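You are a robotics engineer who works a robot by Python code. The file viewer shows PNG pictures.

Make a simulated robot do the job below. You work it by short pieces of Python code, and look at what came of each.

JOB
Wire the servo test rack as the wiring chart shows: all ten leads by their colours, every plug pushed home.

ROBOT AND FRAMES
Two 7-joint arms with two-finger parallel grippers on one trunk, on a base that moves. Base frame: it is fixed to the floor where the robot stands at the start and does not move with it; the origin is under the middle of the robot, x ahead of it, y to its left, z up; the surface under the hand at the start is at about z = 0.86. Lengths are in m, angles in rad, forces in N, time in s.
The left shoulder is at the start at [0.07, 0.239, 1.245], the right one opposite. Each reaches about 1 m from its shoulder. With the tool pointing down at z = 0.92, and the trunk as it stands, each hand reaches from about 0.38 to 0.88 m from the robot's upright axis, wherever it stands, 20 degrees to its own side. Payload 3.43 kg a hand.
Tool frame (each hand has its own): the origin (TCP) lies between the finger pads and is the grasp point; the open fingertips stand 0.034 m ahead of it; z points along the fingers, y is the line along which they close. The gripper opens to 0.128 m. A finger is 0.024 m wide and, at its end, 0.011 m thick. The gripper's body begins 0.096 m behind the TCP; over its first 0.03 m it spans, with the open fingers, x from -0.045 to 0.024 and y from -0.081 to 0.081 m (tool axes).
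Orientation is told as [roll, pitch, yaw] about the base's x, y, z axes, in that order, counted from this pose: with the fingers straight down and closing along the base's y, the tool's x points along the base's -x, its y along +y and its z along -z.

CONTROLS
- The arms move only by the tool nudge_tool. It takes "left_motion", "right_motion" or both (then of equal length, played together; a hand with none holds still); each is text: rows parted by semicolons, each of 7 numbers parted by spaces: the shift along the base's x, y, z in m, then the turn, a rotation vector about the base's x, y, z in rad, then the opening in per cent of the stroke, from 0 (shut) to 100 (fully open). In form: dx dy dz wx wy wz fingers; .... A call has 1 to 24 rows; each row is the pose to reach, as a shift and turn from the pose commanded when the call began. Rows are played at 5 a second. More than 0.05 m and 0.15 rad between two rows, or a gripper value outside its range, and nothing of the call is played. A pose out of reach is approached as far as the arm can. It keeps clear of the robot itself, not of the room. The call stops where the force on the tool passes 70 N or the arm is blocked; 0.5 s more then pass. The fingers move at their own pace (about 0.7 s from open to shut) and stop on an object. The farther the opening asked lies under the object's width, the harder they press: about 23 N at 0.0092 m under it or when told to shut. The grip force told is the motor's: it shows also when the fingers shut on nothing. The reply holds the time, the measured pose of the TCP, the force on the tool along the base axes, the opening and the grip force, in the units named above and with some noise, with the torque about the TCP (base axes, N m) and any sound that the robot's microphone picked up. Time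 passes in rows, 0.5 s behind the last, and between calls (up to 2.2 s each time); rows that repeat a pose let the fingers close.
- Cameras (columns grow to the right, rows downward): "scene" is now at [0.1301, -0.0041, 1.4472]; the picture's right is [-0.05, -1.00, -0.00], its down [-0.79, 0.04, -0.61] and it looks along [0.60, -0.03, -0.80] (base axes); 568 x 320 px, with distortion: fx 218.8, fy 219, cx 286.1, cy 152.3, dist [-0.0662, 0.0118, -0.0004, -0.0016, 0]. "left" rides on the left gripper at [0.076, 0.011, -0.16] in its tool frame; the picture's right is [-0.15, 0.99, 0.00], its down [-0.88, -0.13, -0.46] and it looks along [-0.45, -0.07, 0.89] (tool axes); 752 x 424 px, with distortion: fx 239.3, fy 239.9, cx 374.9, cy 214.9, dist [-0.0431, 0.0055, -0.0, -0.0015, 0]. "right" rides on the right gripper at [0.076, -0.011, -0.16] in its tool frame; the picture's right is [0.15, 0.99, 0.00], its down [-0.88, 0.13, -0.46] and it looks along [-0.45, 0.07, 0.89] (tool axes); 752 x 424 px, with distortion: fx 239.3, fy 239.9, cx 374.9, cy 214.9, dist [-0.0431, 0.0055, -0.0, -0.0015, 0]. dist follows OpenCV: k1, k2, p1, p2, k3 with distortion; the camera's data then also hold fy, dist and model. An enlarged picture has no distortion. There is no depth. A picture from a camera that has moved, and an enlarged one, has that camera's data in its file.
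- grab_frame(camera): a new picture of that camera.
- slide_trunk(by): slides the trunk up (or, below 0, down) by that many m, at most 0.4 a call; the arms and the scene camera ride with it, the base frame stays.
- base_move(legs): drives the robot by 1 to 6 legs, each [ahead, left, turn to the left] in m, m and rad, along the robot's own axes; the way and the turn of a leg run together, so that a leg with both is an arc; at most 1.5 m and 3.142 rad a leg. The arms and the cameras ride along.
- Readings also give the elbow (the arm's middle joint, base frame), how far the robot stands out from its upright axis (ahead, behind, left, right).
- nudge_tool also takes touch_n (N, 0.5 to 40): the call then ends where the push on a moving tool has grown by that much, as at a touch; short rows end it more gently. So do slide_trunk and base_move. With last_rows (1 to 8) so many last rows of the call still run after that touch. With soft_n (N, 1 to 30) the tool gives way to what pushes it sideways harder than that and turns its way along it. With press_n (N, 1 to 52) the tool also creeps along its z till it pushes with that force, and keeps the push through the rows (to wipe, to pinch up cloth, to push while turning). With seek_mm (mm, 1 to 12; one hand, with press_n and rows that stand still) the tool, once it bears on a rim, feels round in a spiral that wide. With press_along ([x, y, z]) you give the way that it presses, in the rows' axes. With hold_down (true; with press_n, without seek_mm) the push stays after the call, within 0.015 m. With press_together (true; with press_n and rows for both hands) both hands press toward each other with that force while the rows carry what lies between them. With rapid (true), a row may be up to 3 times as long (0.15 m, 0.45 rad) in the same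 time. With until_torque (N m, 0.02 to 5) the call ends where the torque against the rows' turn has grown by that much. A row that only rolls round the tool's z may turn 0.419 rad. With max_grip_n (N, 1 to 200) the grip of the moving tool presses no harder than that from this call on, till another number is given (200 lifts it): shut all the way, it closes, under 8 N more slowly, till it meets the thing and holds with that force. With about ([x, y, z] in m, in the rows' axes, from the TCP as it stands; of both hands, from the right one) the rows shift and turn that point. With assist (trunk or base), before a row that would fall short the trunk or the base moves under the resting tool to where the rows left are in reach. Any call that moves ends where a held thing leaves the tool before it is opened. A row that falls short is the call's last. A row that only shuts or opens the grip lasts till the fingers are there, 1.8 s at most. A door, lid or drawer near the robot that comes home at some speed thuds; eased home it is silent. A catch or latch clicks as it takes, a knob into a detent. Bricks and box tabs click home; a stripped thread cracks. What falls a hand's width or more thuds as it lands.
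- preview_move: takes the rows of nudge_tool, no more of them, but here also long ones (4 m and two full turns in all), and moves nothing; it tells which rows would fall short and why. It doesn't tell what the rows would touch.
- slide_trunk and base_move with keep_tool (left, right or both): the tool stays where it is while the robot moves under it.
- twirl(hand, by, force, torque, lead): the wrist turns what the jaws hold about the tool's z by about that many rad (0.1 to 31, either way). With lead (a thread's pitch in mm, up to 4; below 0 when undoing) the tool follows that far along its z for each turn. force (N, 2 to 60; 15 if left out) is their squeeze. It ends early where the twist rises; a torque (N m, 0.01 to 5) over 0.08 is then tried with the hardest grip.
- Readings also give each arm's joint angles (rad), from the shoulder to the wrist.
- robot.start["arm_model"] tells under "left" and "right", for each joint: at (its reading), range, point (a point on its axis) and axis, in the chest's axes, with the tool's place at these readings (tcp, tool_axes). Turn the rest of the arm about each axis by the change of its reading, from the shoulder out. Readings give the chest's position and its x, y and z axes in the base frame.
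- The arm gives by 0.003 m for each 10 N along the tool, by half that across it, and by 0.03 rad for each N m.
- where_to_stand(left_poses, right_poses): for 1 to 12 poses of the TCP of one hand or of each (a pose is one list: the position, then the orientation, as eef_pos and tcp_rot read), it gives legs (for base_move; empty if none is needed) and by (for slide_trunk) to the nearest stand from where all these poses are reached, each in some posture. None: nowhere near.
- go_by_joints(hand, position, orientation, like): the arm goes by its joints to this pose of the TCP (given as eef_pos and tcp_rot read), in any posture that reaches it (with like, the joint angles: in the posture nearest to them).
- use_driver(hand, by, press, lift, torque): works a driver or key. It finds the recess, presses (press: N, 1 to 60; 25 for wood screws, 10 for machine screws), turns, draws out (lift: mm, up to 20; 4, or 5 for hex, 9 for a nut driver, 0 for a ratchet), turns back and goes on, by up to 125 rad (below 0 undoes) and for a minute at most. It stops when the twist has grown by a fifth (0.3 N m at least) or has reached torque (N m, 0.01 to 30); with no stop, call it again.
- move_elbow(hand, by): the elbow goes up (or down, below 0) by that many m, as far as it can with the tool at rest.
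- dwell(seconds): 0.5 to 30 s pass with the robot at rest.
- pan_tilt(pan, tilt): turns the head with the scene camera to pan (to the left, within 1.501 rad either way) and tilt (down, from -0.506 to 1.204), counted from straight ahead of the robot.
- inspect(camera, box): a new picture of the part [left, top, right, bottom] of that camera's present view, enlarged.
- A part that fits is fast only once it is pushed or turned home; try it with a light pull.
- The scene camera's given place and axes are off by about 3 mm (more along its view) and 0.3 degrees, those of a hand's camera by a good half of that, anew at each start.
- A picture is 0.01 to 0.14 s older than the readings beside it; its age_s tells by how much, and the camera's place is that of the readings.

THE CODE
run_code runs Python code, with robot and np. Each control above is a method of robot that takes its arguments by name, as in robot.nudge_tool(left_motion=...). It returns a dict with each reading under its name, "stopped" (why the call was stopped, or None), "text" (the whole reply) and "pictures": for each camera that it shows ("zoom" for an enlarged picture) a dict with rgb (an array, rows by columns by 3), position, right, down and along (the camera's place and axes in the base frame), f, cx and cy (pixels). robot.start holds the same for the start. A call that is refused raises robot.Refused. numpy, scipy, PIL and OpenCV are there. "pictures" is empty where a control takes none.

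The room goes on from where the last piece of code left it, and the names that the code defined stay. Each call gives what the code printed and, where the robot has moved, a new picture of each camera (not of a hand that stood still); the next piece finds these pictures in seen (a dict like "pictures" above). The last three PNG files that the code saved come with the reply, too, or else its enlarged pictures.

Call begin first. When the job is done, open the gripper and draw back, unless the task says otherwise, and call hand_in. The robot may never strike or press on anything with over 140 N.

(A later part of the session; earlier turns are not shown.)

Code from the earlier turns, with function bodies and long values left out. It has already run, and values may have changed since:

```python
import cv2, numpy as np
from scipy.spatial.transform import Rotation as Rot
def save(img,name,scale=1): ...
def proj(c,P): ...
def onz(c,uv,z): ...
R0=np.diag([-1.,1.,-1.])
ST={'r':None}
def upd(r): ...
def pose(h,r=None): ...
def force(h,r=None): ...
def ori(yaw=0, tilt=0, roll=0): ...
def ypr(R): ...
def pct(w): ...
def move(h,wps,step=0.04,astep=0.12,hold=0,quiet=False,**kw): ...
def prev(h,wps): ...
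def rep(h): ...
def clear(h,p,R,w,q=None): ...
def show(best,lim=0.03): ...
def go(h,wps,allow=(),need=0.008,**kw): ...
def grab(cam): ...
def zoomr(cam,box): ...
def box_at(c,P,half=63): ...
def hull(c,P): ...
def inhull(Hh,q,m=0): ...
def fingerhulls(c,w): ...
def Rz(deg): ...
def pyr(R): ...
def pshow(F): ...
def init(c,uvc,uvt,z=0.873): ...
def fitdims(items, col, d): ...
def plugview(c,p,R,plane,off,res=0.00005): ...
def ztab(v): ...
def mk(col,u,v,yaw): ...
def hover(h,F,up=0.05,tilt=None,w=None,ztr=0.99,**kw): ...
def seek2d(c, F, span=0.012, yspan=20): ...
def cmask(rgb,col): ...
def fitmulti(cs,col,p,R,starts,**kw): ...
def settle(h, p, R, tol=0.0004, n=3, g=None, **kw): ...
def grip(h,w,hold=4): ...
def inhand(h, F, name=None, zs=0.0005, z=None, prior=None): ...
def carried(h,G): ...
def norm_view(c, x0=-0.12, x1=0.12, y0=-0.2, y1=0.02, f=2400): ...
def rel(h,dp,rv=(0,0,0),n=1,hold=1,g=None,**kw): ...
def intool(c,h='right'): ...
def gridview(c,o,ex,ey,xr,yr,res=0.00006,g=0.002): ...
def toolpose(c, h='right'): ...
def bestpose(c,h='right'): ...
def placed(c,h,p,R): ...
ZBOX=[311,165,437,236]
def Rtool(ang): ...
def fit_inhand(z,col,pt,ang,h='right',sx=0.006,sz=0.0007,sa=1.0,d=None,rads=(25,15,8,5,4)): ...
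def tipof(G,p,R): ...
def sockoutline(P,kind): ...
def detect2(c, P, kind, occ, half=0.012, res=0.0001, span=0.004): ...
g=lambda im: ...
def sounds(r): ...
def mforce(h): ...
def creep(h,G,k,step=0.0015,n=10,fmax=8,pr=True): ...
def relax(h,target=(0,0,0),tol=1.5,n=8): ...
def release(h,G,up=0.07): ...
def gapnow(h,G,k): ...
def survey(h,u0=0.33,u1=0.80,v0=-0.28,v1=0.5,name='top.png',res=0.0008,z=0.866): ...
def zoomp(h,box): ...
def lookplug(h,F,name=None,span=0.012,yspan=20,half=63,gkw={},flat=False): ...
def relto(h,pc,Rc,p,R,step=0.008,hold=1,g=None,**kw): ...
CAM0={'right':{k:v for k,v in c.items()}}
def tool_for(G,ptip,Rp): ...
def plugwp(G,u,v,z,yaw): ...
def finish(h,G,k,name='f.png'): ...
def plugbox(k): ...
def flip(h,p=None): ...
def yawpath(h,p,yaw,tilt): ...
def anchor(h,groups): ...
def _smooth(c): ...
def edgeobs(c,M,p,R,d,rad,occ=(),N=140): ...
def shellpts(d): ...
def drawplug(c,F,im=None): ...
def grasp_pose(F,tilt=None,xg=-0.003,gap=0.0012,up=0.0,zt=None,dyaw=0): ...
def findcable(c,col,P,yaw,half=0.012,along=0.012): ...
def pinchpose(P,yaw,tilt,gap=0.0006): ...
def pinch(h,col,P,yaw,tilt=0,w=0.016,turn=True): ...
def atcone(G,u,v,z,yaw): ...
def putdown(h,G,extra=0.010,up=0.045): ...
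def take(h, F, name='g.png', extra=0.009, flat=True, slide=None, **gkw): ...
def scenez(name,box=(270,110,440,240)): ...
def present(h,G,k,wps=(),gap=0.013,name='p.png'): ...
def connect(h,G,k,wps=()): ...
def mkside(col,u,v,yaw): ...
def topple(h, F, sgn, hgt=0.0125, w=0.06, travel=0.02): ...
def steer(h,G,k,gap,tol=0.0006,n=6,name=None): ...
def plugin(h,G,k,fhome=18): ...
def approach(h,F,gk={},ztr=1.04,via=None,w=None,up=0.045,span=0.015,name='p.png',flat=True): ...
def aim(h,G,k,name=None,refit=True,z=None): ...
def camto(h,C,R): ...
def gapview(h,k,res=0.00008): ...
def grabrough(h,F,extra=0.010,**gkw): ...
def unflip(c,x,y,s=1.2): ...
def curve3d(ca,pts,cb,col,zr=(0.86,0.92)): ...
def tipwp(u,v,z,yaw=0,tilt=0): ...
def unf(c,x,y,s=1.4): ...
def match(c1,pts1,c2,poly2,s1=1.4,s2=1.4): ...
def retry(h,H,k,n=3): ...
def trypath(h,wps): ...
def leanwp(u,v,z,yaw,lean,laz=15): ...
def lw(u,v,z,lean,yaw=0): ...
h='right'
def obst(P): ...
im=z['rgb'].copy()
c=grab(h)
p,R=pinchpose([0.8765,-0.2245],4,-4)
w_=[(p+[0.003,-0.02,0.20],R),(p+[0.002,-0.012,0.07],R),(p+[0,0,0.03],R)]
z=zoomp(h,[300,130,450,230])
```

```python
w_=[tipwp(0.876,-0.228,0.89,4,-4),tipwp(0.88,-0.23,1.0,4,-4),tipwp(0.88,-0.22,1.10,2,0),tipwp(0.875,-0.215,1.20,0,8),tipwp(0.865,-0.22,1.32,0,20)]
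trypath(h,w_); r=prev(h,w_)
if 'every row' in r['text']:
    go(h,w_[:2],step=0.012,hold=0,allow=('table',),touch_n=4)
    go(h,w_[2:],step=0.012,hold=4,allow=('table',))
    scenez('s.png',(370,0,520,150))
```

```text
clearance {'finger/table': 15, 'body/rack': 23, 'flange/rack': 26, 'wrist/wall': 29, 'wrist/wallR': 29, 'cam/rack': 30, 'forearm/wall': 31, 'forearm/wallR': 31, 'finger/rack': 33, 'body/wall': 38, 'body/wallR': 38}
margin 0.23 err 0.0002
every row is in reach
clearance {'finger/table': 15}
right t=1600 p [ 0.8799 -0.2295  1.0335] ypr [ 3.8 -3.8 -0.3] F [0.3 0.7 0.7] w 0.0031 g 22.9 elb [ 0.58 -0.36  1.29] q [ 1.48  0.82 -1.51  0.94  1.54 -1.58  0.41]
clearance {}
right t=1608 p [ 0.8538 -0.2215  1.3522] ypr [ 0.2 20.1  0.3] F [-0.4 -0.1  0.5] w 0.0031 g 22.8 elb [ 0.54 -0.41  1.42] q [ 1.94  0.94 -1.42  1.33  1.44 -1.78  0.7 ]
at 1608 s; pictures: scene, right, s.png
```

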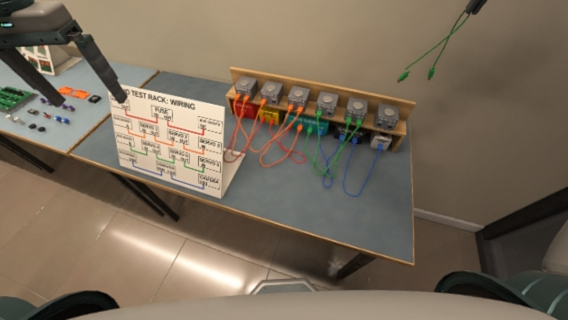

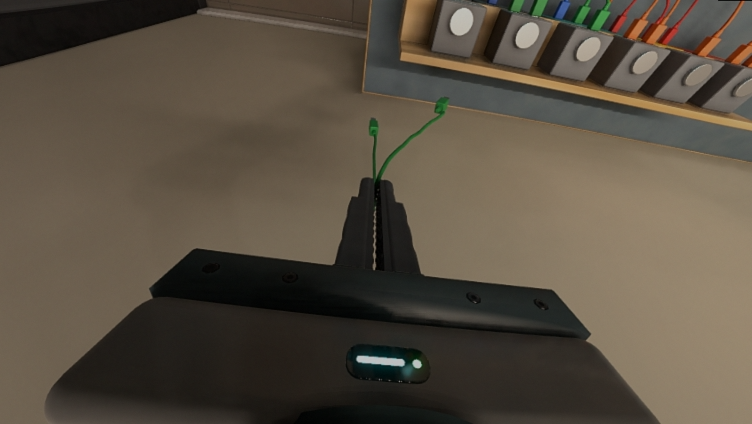

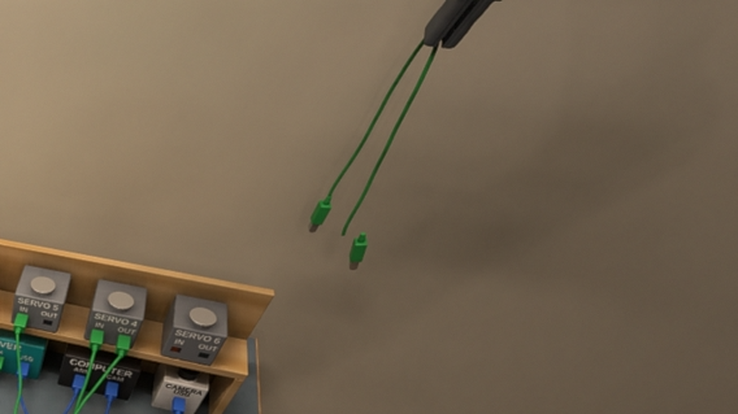

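```python
r=upd(robot.dwell(seconds=5)); print(r['right_gripper_width'],sounds(r))
scenez('s.png',(380,0,500,110))
z=zoomr(h,[340,80,470,190]); save(z['rgb'][::-1,::-1],'a.png')
```

```text
0.0031 []
at 1616 s; pictures: scene, s.png, a.png
```

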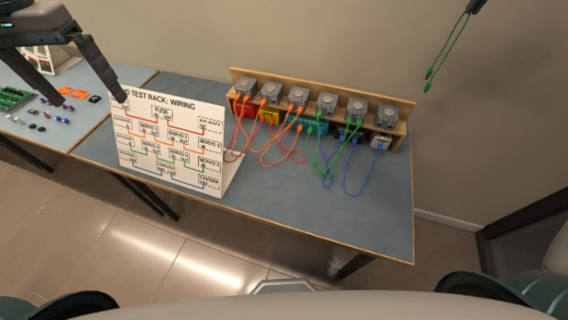

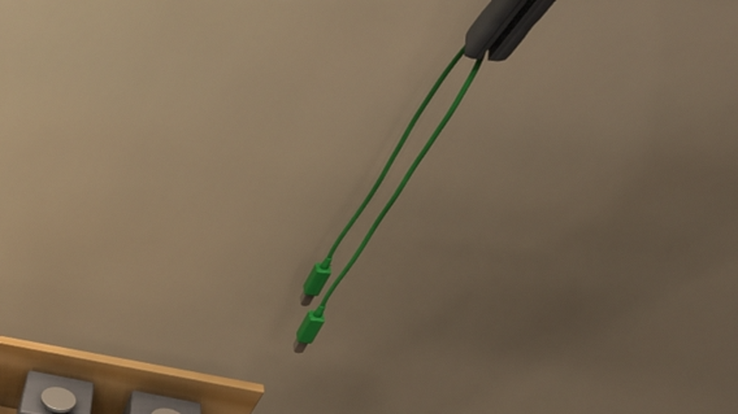

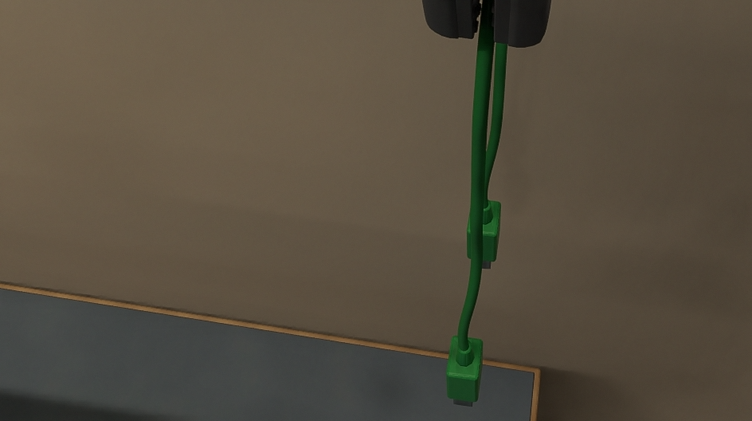

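```python
w_=[tipwp(0.80,-0.21,1.335,0,12),tipwp(0.62,-0.16,1.32,0,0),tipwp(0.47,-0.05,1.25,0,0),tipwp(0.445,0.12,1.14,0,0)]
lay=[tipwp(0.445,0.115,1.115,0,0),tipwp(0.445,0.055,1.07,0,0),tipwp(0.445,-0.01,1.02,0,0),tipwp(0.445,-0.07,0.965,0,0),tipwp(0.445,-0.12,0.91,0,0),tipwp(0.445,-0.16,0.872,0,0)]
trypath(h,w_+lay); r=prev(h,w_+lay)
if 'every row' in r['text']:
    go(h,w_,step=0.014,astep=0.05,hold=6)
    upd(robot.dwell(seconds=2)); scenez('s.png',(230,110,420,270))
```

```text
clearance {'finger/table': 12}
margin 0.02 err 0.0219
right hand would fall short: row 8, 9, 10 (row 8: joint 4 at its end (1 is at the shoulder); short by 0.021 m and 0.0 rad; another posture of the arm reaches the last pose; with assist the robot looks for a place from which the rows are in reach)
at 1616 s; pictures: scene
```

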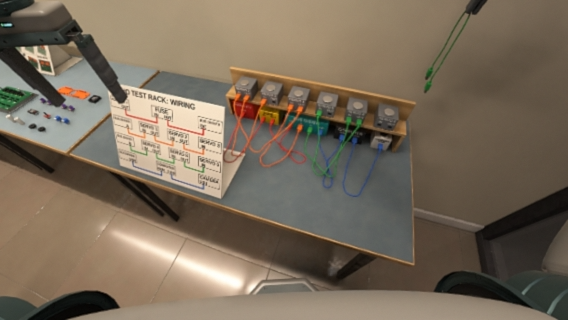

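```python
go(h,[tipwp(0.80,-0.21,1.335,0,12),tipwp(0.62,-0.16,1.32,0,0),tipwp(0.56,-0.12,1.22,0,0)],step=0.014,astep=0.05,hold=2)
r=upd(robot.slide_trunk(by=0.11)); rep(h)
w_=[tipwp(0.47,0.0,1.24,0,-3),tipwp(0.445,0.12,1.14,0,-3)]
lay=[tipwp(0.445,0.115,1.115,0,-3),tipwp(0.445,0.055,1.07,0,-4),tipwp(0.445,-0.01,1.02,0,-5),tipwp(0.445,-0.07,0.965,0,-6),tipwp(0.445,-0.12,0.91,0,-6),tipwp(0.445,-0.16,0.872,0,-6)]
trypath(h,w_+lay); r=prev(h,w_+lay)
if 'every row' in r['text']:
    go(h,w_,step=0.014,astep=0.05,hold=6)
    upd(robot.dwell(seconds=2)); scenez('s.png',(200,110,400,270))
```

```text
every row is in reach
clearance {}
right t=1623 p [ 0.5604 -0.1204  1.2548] ypr [-0.1 -0.1 -0.3] F [0.2 0.2 0.4] w 0.0031 g 22.9 elb [ 0.5  -0.45  1.45] q [ 2.18  1.03 -1.8   2.17  2.   -1.65  1.48]
right t=1625 p [ 0.5596 -0.1195  1.3624] ypr [-0.1 -0.2 -0.3] F [-0.2 -0.8 -0.3] w 0.0031 g 22.6 elb [ 0.49 -0.45  1.56] q [ 2.19  1.03 -1.81  2.17  2.   -1.64  1.48]
clearance {'finger/table': 11}
margin 0.18 err 0.0000
every row is in reach
clearance {}
right t=1633 p [0.4472 0.1186 1.176 ] ypr [-0.1 -3.2  0. ] F [ 0.6  0.7 -0.9] w 0.0031 g 22.6 elb [ 0.6  -0.18  1.52] q [ 1.82  0.37 -1.9   2.19  1.68 -1.22  2.12]
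at 1635 s; pictures: scene, right, left, s.png
```

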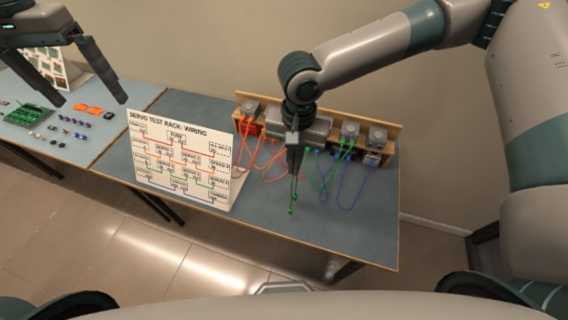

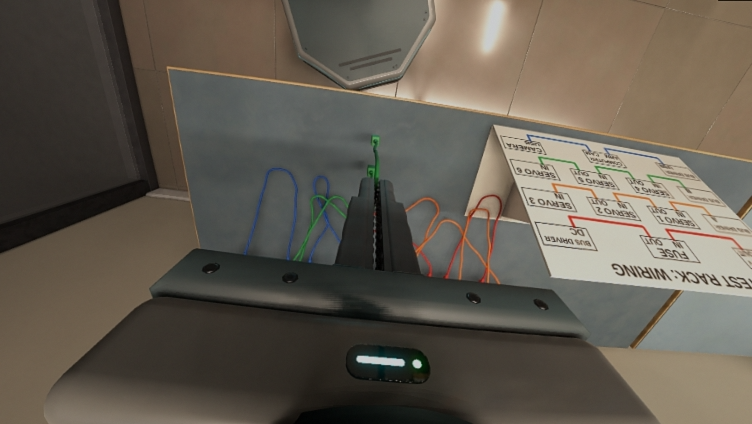

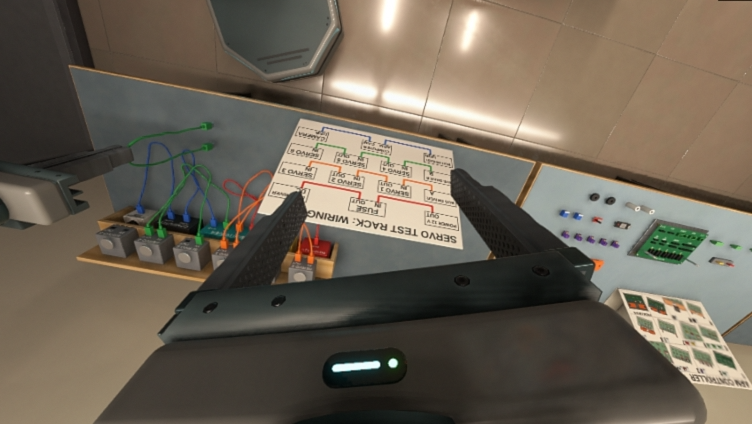

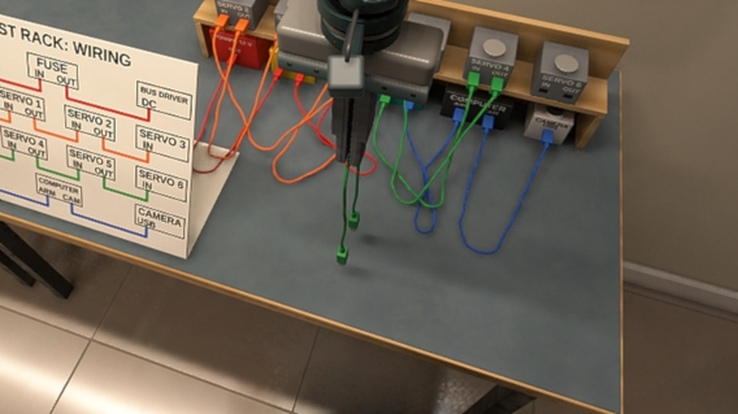

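```python
lay=[tipwp(0.455,0.135,1.115,0,-3),tipwp(0.455,0.075,1.07,0,-4),tipwp(0.455,0.01,1.02,0,-5),tipwp(0.455,-0.05,0.965,0,-6),tipwp(0.45,-0.10,0.91,0,-6),tipwp(0.45,-0.14,0.872,0,-6)]
go(h,lay,step=0.012,astep=0.06,hold=1,allow=('table',),need=0.02)
c=grab(h); save(c['rgb'][::-1,::-1],'a.png',1.3)
scenez('s.png',(240,150,400,270))
```

```text
clearance {'finger/table': 11}
right t=1644 p [ 0.453  -0.1391  0.9053] ypr [ 0.4 -5.8  0.2] F [-0.  -0.9 -1. ] w 0.0031 g 23.4 elb [ 0.53 -0.42  1.33] q [ 1.25  0.95 -2.15  2.2   0.95 -1.04  1.81]
at 1644 s; pictures: scene, right, a.png, s.png
```

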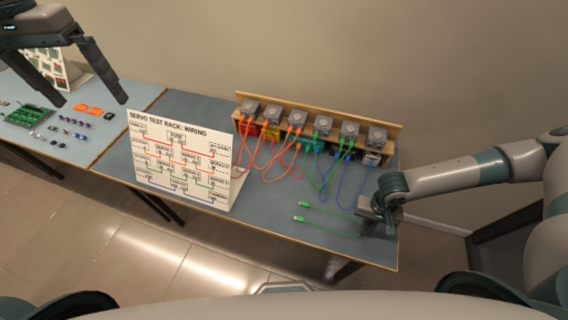

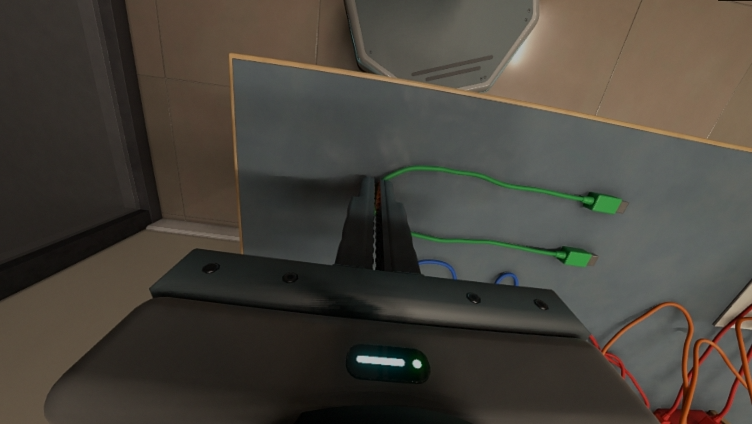

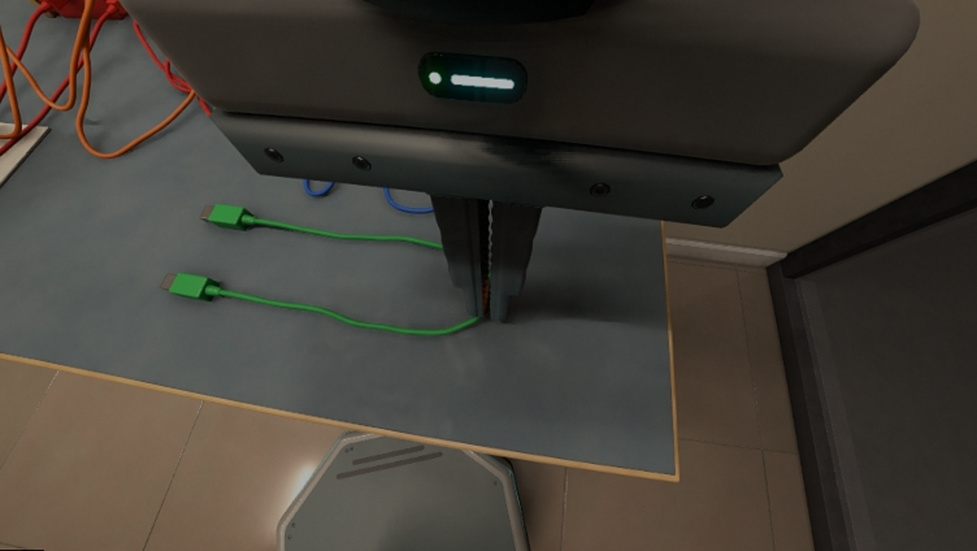

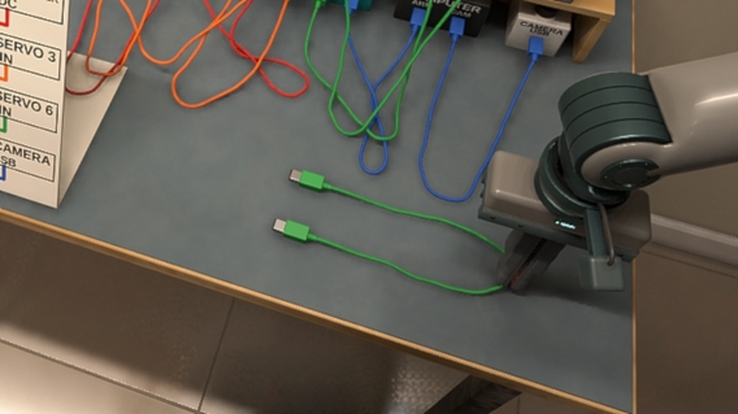

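```python
rel(h,[0,0,-0.008],n=4,hold=1,touch_n=2.5)
move(h,[(None,None,pct(0.016))],hold=4,quiet=True); rel(h,[0.005,0,0.05],n=4,hold=1)
c=grab(h); s=grab('scene'); Pf=onz(s,[305,204.5],0.867); Pn=onz(s,[300,219],0.867); print(Pf,Pn)
gk=dict(tilt=14)
F=approach('right',mk('green',Pf[0]-0.004,Pf[1],88),gk=gk,via=[0.48,0.05,1.0],span=0.015)
```

```text
[0.49333922 0.08257625 0.867     ] [0.43411886 0.08490297 0.867     ]
clearance {}
right t=1653 p [0.4902 0.0693 0.9424] ypr [87.8 13.9 -0.1] F [-0.4 -0.1  0.1] w 0.0272 g 0.1 elb [ 0.6  -0.25  1.35] q [ 1.41  0.55 -2.18  2.08  0.89 -0.86  0.64]
green p [0.4891 0.0807 0.8671] yaw/up/roll [89.1 -0.  -0.4] n 126 inl 126 rms 0.41
at 1653 s; pictures: scene, right, p.png
```

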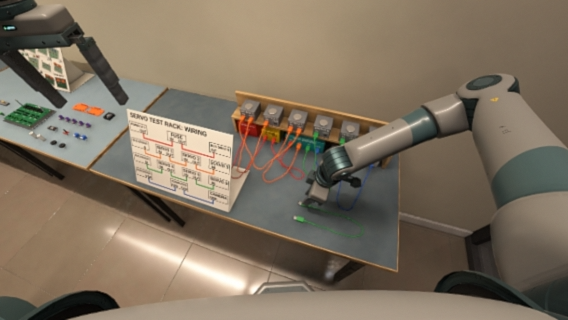

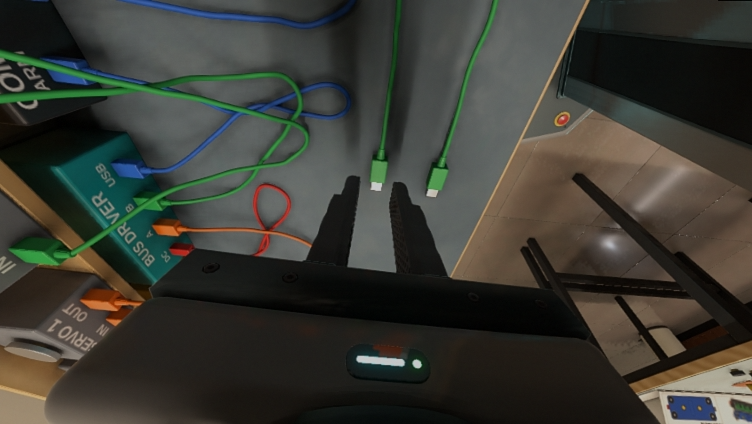

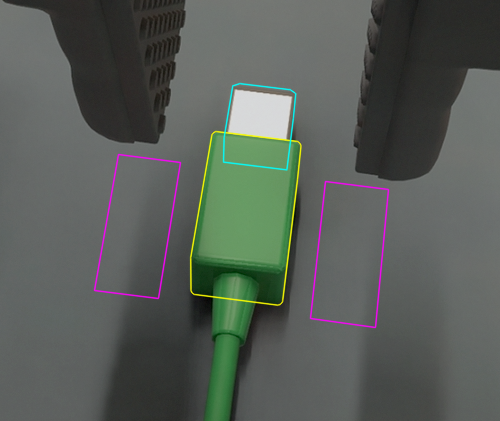

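```python
H=take('right',F,**gk); print(H['ok'])
if H['ok']:
    go(h,[plugwp(H,0.495,0.07,0.92,88),plugwp(H,0.54,0.01,1.01,60),plugwp(H,0.60,-0.06,1.04,30),plugwp(H,0.655,-0.095,1.02,8)],step=0.015,astep=0.1,hold=1,allow=('table','plug'))
    scenez('s.png',(260,130,420,260))
    ok=connect('right',H,'6i',[])
```

```text
clearance {'finger/table': 2}
green p [0.4895 0.0805 0.8671] yaw/up/roll [89.5 -0.1 -0.3] n 127 inl 122 rms 0.58
F at table [ 0.3 -1.2  0. ] width 0.0147 grip 22.6 tip off aim mm [-1.9  1.5  1.5]
in hand mm [-3.2  0.  34.5] ang 13.9 shift [1.6 0.1] nf/nr 52 26 rms 0.28
True
clearance {'finger/table': 17}
right t=1663 p [ 0.6447 -0.0962  1.052 ] ypr [ 8.1 14.2 -0.3] F [ 0.5 -0.1 -0.3] w 0.0147 g 22.7 elb [ 0.55 -0.41  1.41] q [ 1.57  0.96 -2.01  2.12  1.06 -1.18  1.52]
clearance {}
right t=1665 p [ 0.6966 -0.0995  1.0158] ypr [-0.1 13.9  0.3] F [ 0.  -0.1  0.8] w 0.0147 g 22.7 elb [ 0.56 -0.4   1.4 ] q [ 1.53  0.91 -2.03  1.92  1.09 -1.09  1.55]
in hand mm [-3.3  0.  34.5] ang 14.0 shift [ 0. -0.] nf/nr 52 27 rms 0.51
6i gap 12.8  dv -0.8  dz 0.4 mm score 0.63 sock-model [ 0.6 -0.4] plug ypr [-0.  -0.   0.3] F [ 0.  -0.1  0.8]
6i gap 6.0  dv 0.4  dz -0.8 mm score 0.42 sock-model [0.3 0.1] plug ypr [-0.1 -0.   0.3] F [-0.5  0.4 -0.7]
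gap:F  3.4:0,0,-1 | 1.2:0,-1,-1 | 0.4:-0,-0,1 | -2.4:-1,-0,-1 | -3.0:-1,1,-4 | -3.3:-4,1,-4 | -5.5:-4,2,-3 | -7.2:-5,1,-1 | -8.0:-7,2,-2
gap:F  -9.7:-8,1,-0 | -11.2:-8,1,-1 | -12.8:-8,-0,-2 | -13.2:-10,1,-1 | -14.6:-16,1,-1 | -14.7:-21,1,0
gap:F  -13.0:0,-1,0 | -13.0:2,-0,-1 | -13.0:6,-1,-1
gap:F  -13.1:0,-2,2 | -13.0:-4,-2,4 | -13.0:-8,-2,2 | -13.1:-15,-3,3
relaxed [-0.1 -0.3 -0.6]
right t=1695 p [ 0.7069 -0.1014  1.0839] ypr [-0.1 13.9  0.3] F [-0.2  0.8 -0.1] w 0.0228 g 0.0 elb [ 0.55 -0.41  1.43] q [ 1.62  0.95 -1.96  1.95  1.2  -1.19  1.47]
green p [ 0.7344 -0.1009  0.9837] yaw/up/roll [-0.1  0.3 -0.6] n 127 inl 127 rms 0.35
at 1695 s; pictures: scene, right, s.png, p.png, f.png
```

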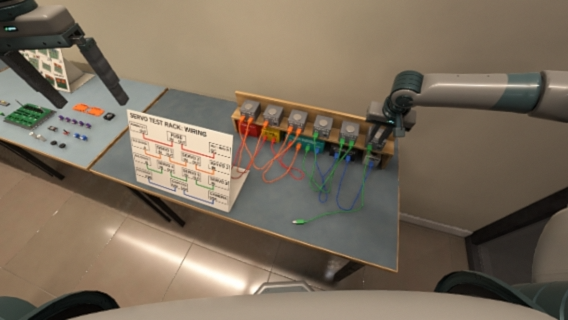

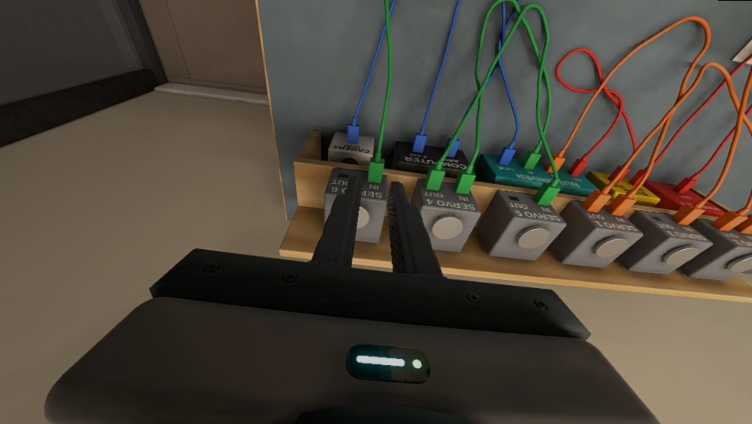

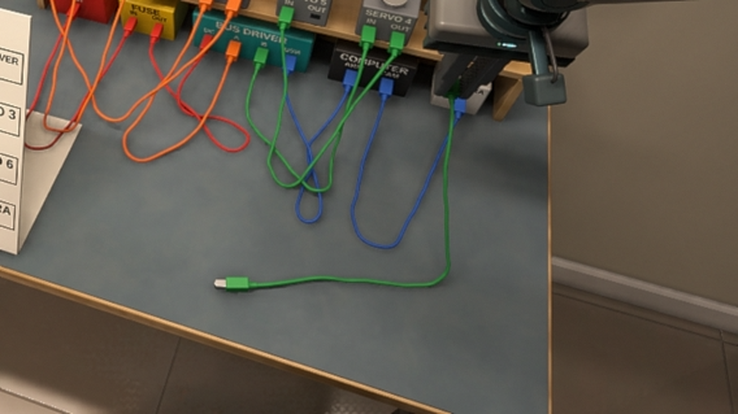

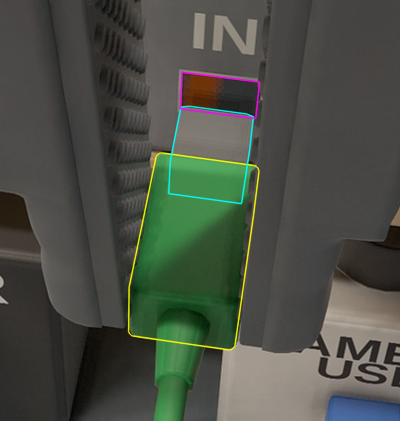

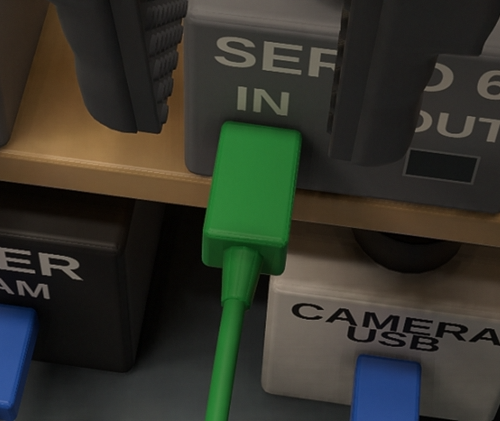

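```python
s=grab('scene'); P=onz(s,[299.5,221.5],0.867); print(P)
go(h,[([0.63,-0.07,1.10],ori(15,14))],hold=0,allow=('plug',))
F=approach('right',mk('green',P[0]-0.004,P[1]-0.002,108),gk=gk,via=[0.46,0.04,1.02],span=0.015)
```

```text
[0.42601311 0.08428611 0.867     ]
clearance {}
right t=1696 p [ 0.6321 -0.0693  1.0993] ypr [15.  13.9 -0.1] F [ 0.1 -0.3  0.7] w 0.0228 g 0.0 elb [ 0.55 -0.4   1.44] q [ 1.66  0.94 -1.99  2.18  1.16 -1.22  1.44]
clearance {}
right t=1701 p [0.4222 0.0721 0.9465] ypr [107.7  13.9  -0.2] F [0.8 0.6 0.8] w 0.0279 g 0.0 elb [ 0.6  -0.23  1.34] q [ 1.39  0.5  -2.19  2.19  0.87 -0.9   0.42]
green p [0.4199 0.0818 0.8671] yaw/up/roll [110.3  -0.   -0.1] n 68 inl 65 rms 0.44
at 1701 s; pictures: scene, right, p.png
```

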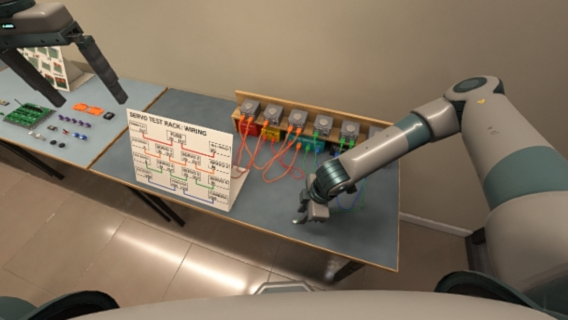

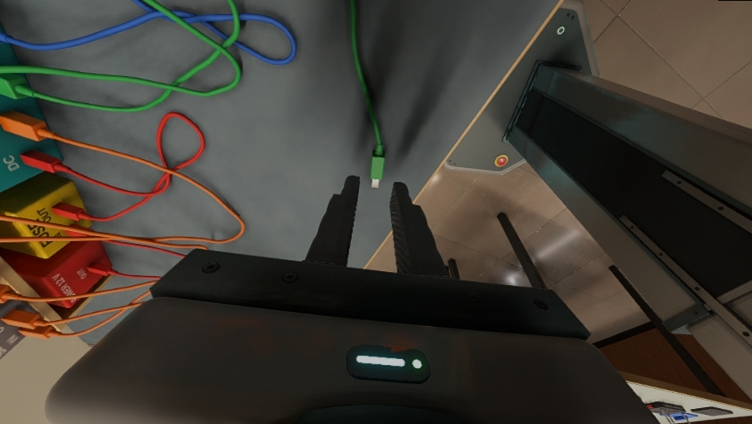

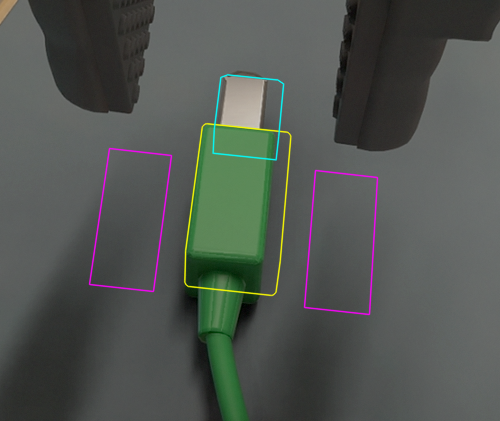

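```python
Fs=mkside('green',F['p'][0]-0.001,F['p'][1],110); print(Fs['d'],Fs['p'])
Fs=lookplug(h,Fs,'p.png',flat=True,span=0.008,gkw=gk)
topple(h,Fs,1,hgt=0.013,travel=0.026)
z=zoomp(h,box_at(placed(CAM0[h],h,*pose(h)),Fs['p'],63)); save(z['rgb'][::-1,::-1],'a.png')
```

```text
[0.0256 0.0126 0.0157 0.013  0.008  0.0115] [0.41893629 0.08184542 0.86864077]
green p [0.4195 0.0795 0.8687] yaw/up/roll [110.4   0.   -0.1] n 127 inl 127 rms 0.49
off [-0.8 -0.1 -1.8]
at 1707 s; pictures: scene, right, p.png, a.png
```

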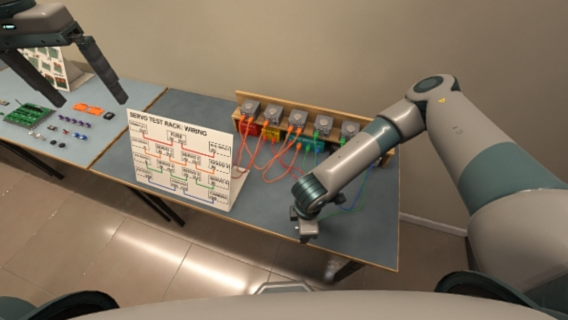

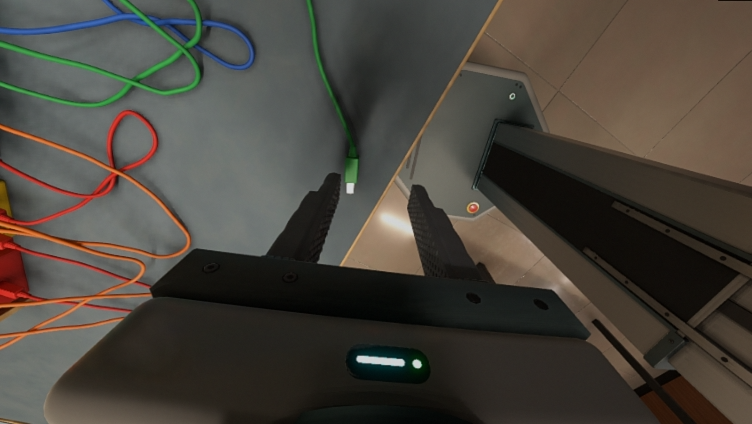

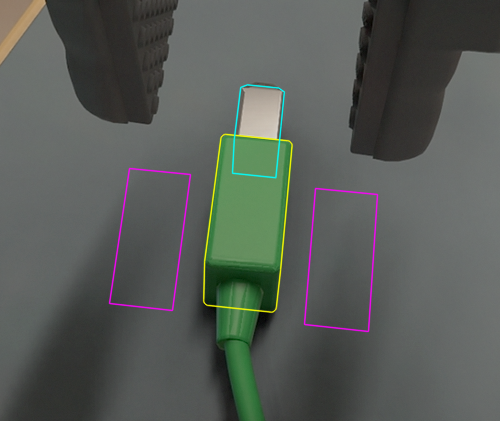

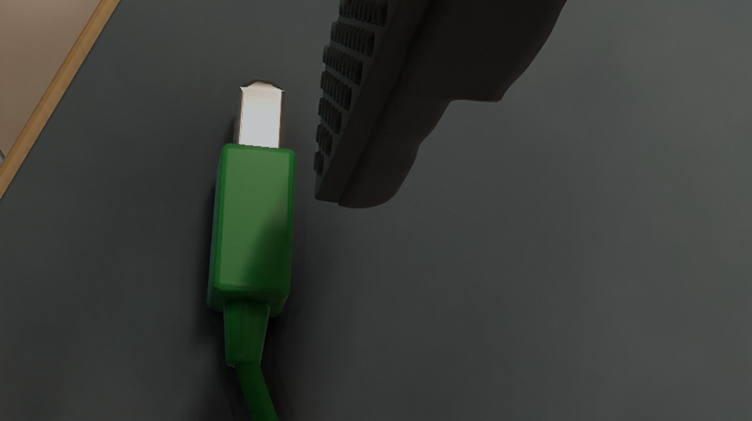

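```python
P=onz(z,unf(z,252,232,1),0.869); print(P)
Fs=mkside('green',P[0],P[1],114)
Fs=lookplug(h,Fs,'p.png',flat=True,span=0.008,gkw=gk)
topple(h,Fs,-1,hgt=0.013,travel=0.026)
z=zoomp(h,box_at(placed(CAM0[h],h,*pose(h)),Fs['p']+[0.02,0.008,0],63)); save(z['rgb'][::-1,::-1],'a.png')
```

```text
[0.40269448 0.06484088 0.869     ]
green p [0.4022 0.065  0.8687] yaw/up/roll [112.9   0.    0.2] n 126 inl 117 rms 0.48
off [-1.9  0.4  1.2]
at 1713 s; pictures: scene, right, p.png, a.png
```

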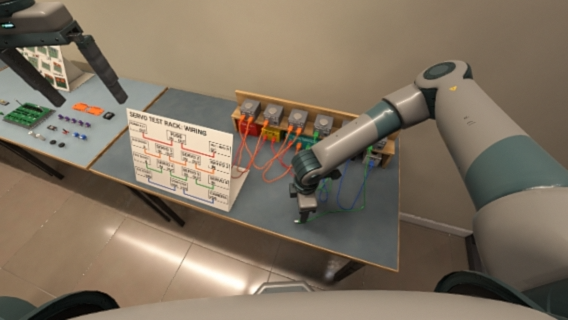

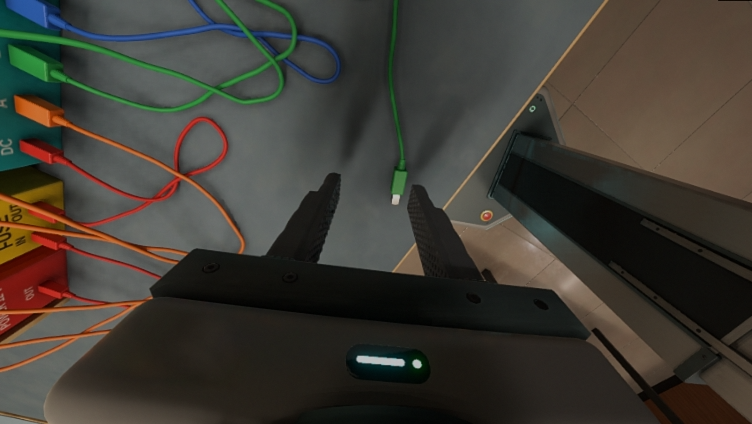

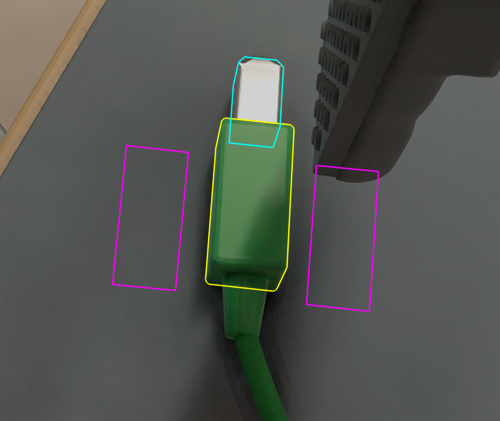

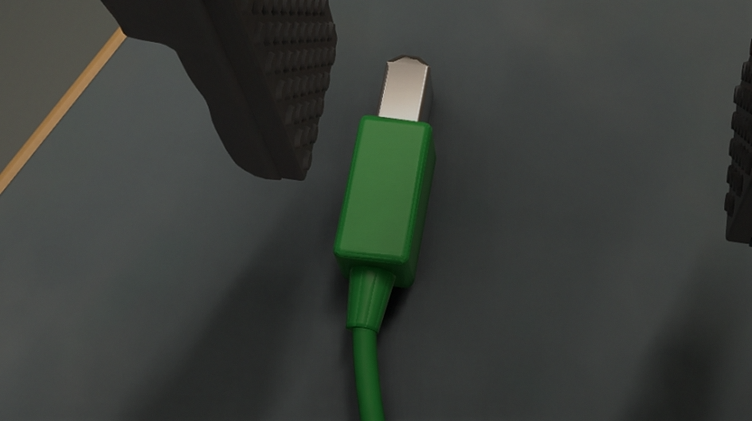

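```python
P=onz(z,unf(z,387,203,1),0.869); print(P)
Fs=mkside('green',P[0],P[1],108)
Fs=lookplug(h,Fs,'p.png',flat=True,span=0.008,gkw=dict(tilt=0))
def rolled(u,v,z,yaw,roll):
    R=Rz(yaw)@Rot.from_euler('x',roll,degrees=True).as_matrix()@R0
    return np.array([u,v,z])-R[:,2]*0.032,R
w_=[rolled(0.43,0.07,0.92,110,0),rolled(0.44,0.06,0.96,150,-20),rolled(0.43,0.06,0.92,155,-52),rolled(0.43,0.06,0.882,155,-52)]
print(w_[-1][0]); trypath(h,w_); r=prev(h,w_)
```

```text
[0.42357222 0.07414672 0.869     ]
green p [0.4233 0.0744 0.8687] yaw/up/roll [113.5   0.   -0.4] n 126 inl 126 rms 0.38
[0.41934311 0.03714623 0.90170117]
clearance {'finger/table': -12}
margin 0.10 err 0.0002
every row is in reach
at 1713 s; pictures: scene, p.png
```

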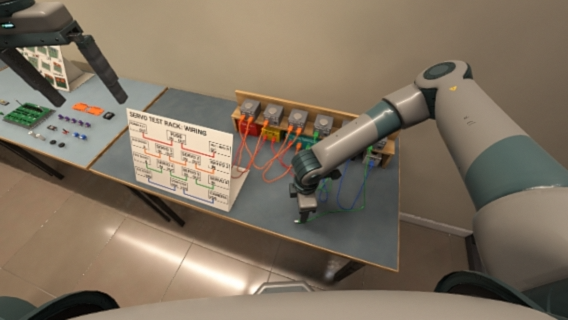

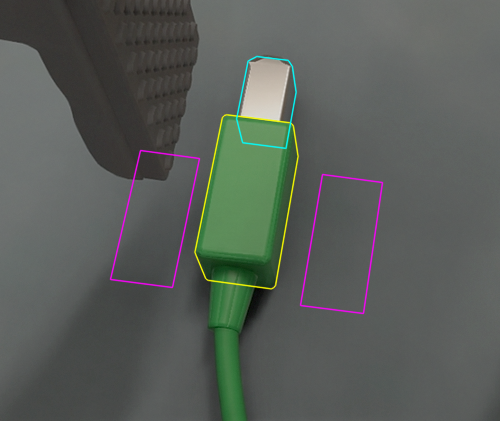

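```python
HS=grabrough(h,Fs,extra=0.010,tilt=0,gap=0.0055,xg=0.0)
if abs(ST['r']['right_gripper_width']-0.0119)<0.001:
    go(h,w_,step=0.012,astep=0.09,hold=1,allow=('table',))
    rel(h,[0,0,-0.008],n=6,hold=1,touch_n=2.5); rep(h)
    z=zoomr(h,ZBOX); save(z['rgb'][::-1,::-1],'a.png')
```

```text
right t=1717 p [0.4212 0.0777 0.9013] ypr [113.8  -0.2  -0.2] F [ 0.2 -0.5 -0.2] w 0.0119 g 23.2 elb [ 0.59 -0.15  1.32] q [ 1.36  0.31 -2.23  2.05  0.99 -1.07  0.34]
clearance {'finger/table': 7}
right t=1723 p [0.4192 0.035  0.9018] ypr [154.9  -0.1 -52. ] F [-0.5 -0.2 -0.7] w 0.0119 g 23.5 elb [ 0.5  -0.39  1.21] q [ 0.86  0.81 -2.15  2.2  -0.6  -0.92  0.03]
STOPPED stopped in row 7 (right hand): the force on the tool changed by as much as was asked; the commanded pose now lies on the row's line, as far along as the tool got
right t=1725 p [0.4185 0.0361 0.8954] ypr [154.9  -0.  -51.9] F [ 0.3 -0.1  0.5] w 0.0119 g 23.3 elb [ 0.49 -0.39  1.2 ] q [ 0.85  0.8  -2.14  2.18 -0.61 -0.91  0.04]
at 1725 s; pictures: scene, right, a.png
```

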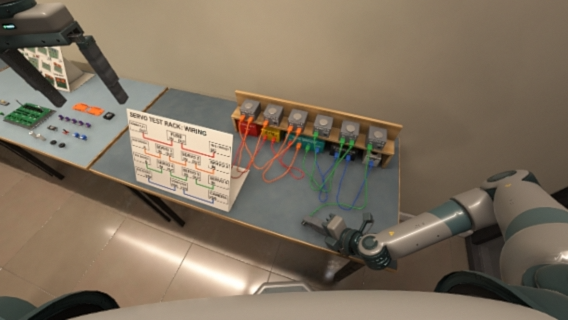

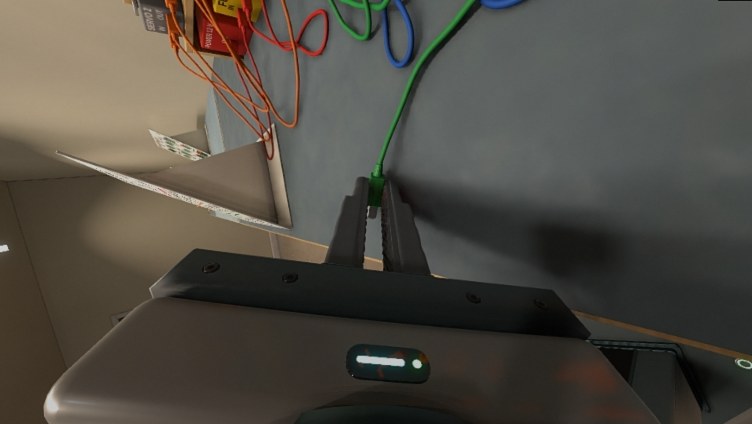

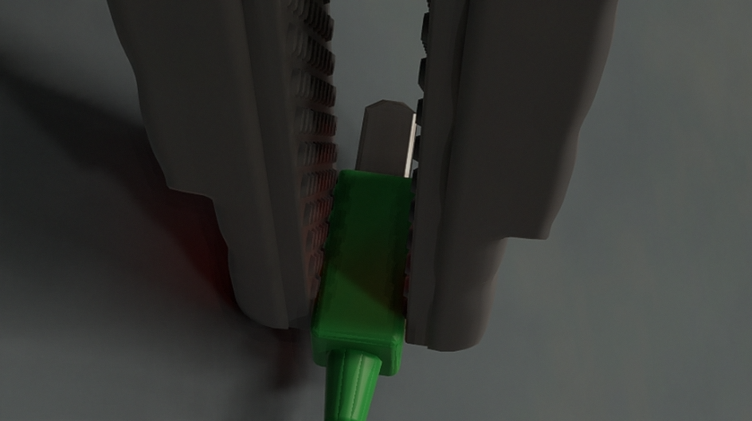

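```python
rel(h,[0,0,0.0035],n=1,hold=1)
move(h,[(None,None,pct(0.019))],hold=4,quiet=True)
ey=Rz(155)[:,1]
rel(h,ey*0.022+[0,0,0.002],n=8,hold=1)
rel(h,ey*0.005+[0,0,0.04],n=3,hold=0)
F1=mk('green',0.428,0.057,155); gk=dict(tilt=14)
p,R=grasp_pose(F1,up=0.05,**gk)
go(h,[(p+[0,0,0.02],R,pct(0.028)),(p,R)],step=0.02,astep=0.1,hold=1,allow=('table',))
F=lookplug(h,F1,'p.png',flat=True,span=0.02,gkw=gk)
```

```text
clearance {}
right t=1733 p [0.4379 0.0512 0.9479] ypr [154.8  13.9  -0.1] F [-0.2  0.6 -0.9] w 0.028 g 0.1 elb [ 0.6  -0.24  1.35] q [ 1.42  0.53 -2.17  2.08  1.26 -0.88 -0.72]
green p [0.4327 0.065  0.8672] yaw/up/roll [154.7   0.    0. ] n 57 inl 34 rms 0.98
at 1733 s; pictures: scene, right, p.png
```

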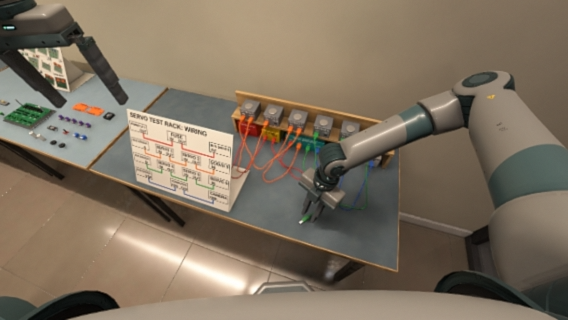

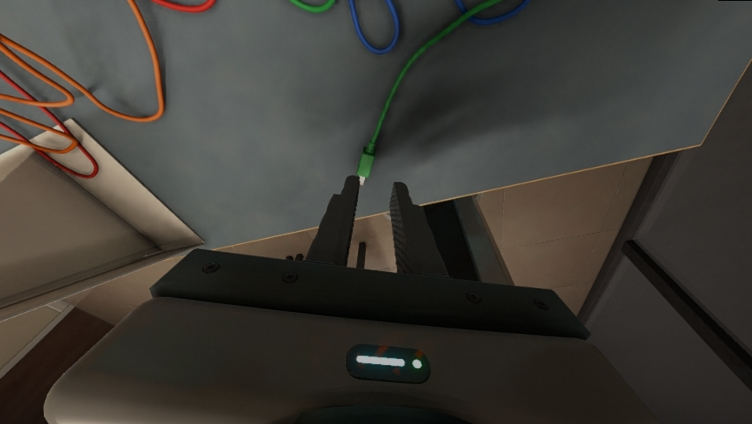

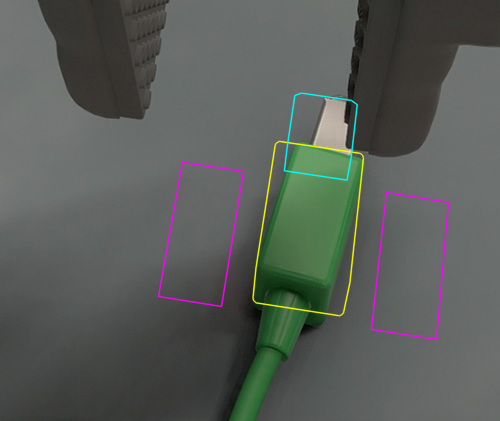

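```python
def rollover(h,Fs,sgn):
    yaw=pyr(Fs['R'])[0]; ey=Rz(yaw)[:,1]*sgn; y0=ypr(pose(h)[1])[0]
    gy=min((yaw-90,yaw+90,yaw-270),key=lambda a:abs(a-60)); R=ori(gy,0)
    tip=Fs['p']-ey*0.003; tip[2]=ztab(tip[1])+0.0157; p=tip-R[:,2]*0.0345
    go(h,yawpath(h,p+[0,0,0.04],gy,0)+[(p+[0,0,0.025],R,0),(p+[0,0,0.006],R)],step=0.012,hold=3,allow=('table',),quiet=True)
    rel(h,[0,0,-0.010],n=10,hold=1,touch_n=1.5); print('touch at',((pose(h)[0]-p)*1000).round(1),force(h).round(1))
    p0,R0c=pose(h); wps=[]
    for a in np.radians(np.linspace(0,90,19)[1:]):
        y=-0.0118*np.cos(a)+0.0149*np.sin(a)+0.0118; zz=0.0118*np.sin(a)+0.0149*np.cos(a)-0.0149
        wps.append((p0+ey*y+[0,0,zz],R0c))
    r=move(h,wps,hold=1,quiet=True,press_n=2); print('end',((pose(h)[0]-p)*1000).round(1),force(h).round(1))
    rel(h,[0,0,0.006],n=4,hold=1); rel(h,[0,0,0.03],n=3,hold=0)
    return mk('green',*(Fs['p']+ey*0.0142)[:2],yaw)
Fs=mkside('green',0.433,0.066,150); Fs=lookplug(h,Fs,'a.png',flat=True,span=0.008,gkw=gk)
F1=rollover(h,Fs,1)
F=approach('right',F1,gk=gk,via=list(F1['p'][:2])+[0.95],span=0.015)
```

```text
green p [0.4346 0.0641 0.8687] yaw/up/roll [146.7  -0.   -0. ] n 115 inl 94 rms 0.63
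STOPPED stopped in row 11 (right hand): the force on the tool changed by as much as was asked; the commanded pose now lies on the row's line, as far along as the tool got
touch at [-0.6 -0.1 -1.1] [-0.1 -0.  -0.9]
end [-14.8 -22.3  -1.7] [1.5 0.9 4. ]
clearance {}
right t=1750 p [0.4387 0.0463 0.9436] ypr [146.7  14.1   0. ] F [-0.2  0.  -0.1] w 0.0281 g 0.1 elb [ 0.6  -0.25  1.35] q [ 1.41  0.55 -2.17  2.09  1.21 -0.86 -0.57]
green p [0.4228 0.0514 0.8672] yaw/up/roll [153.2   0.   -0. ] n 72 inl 37 rms 1.04
at 1750 s; pictures: scene, right, a.png, p.png
```

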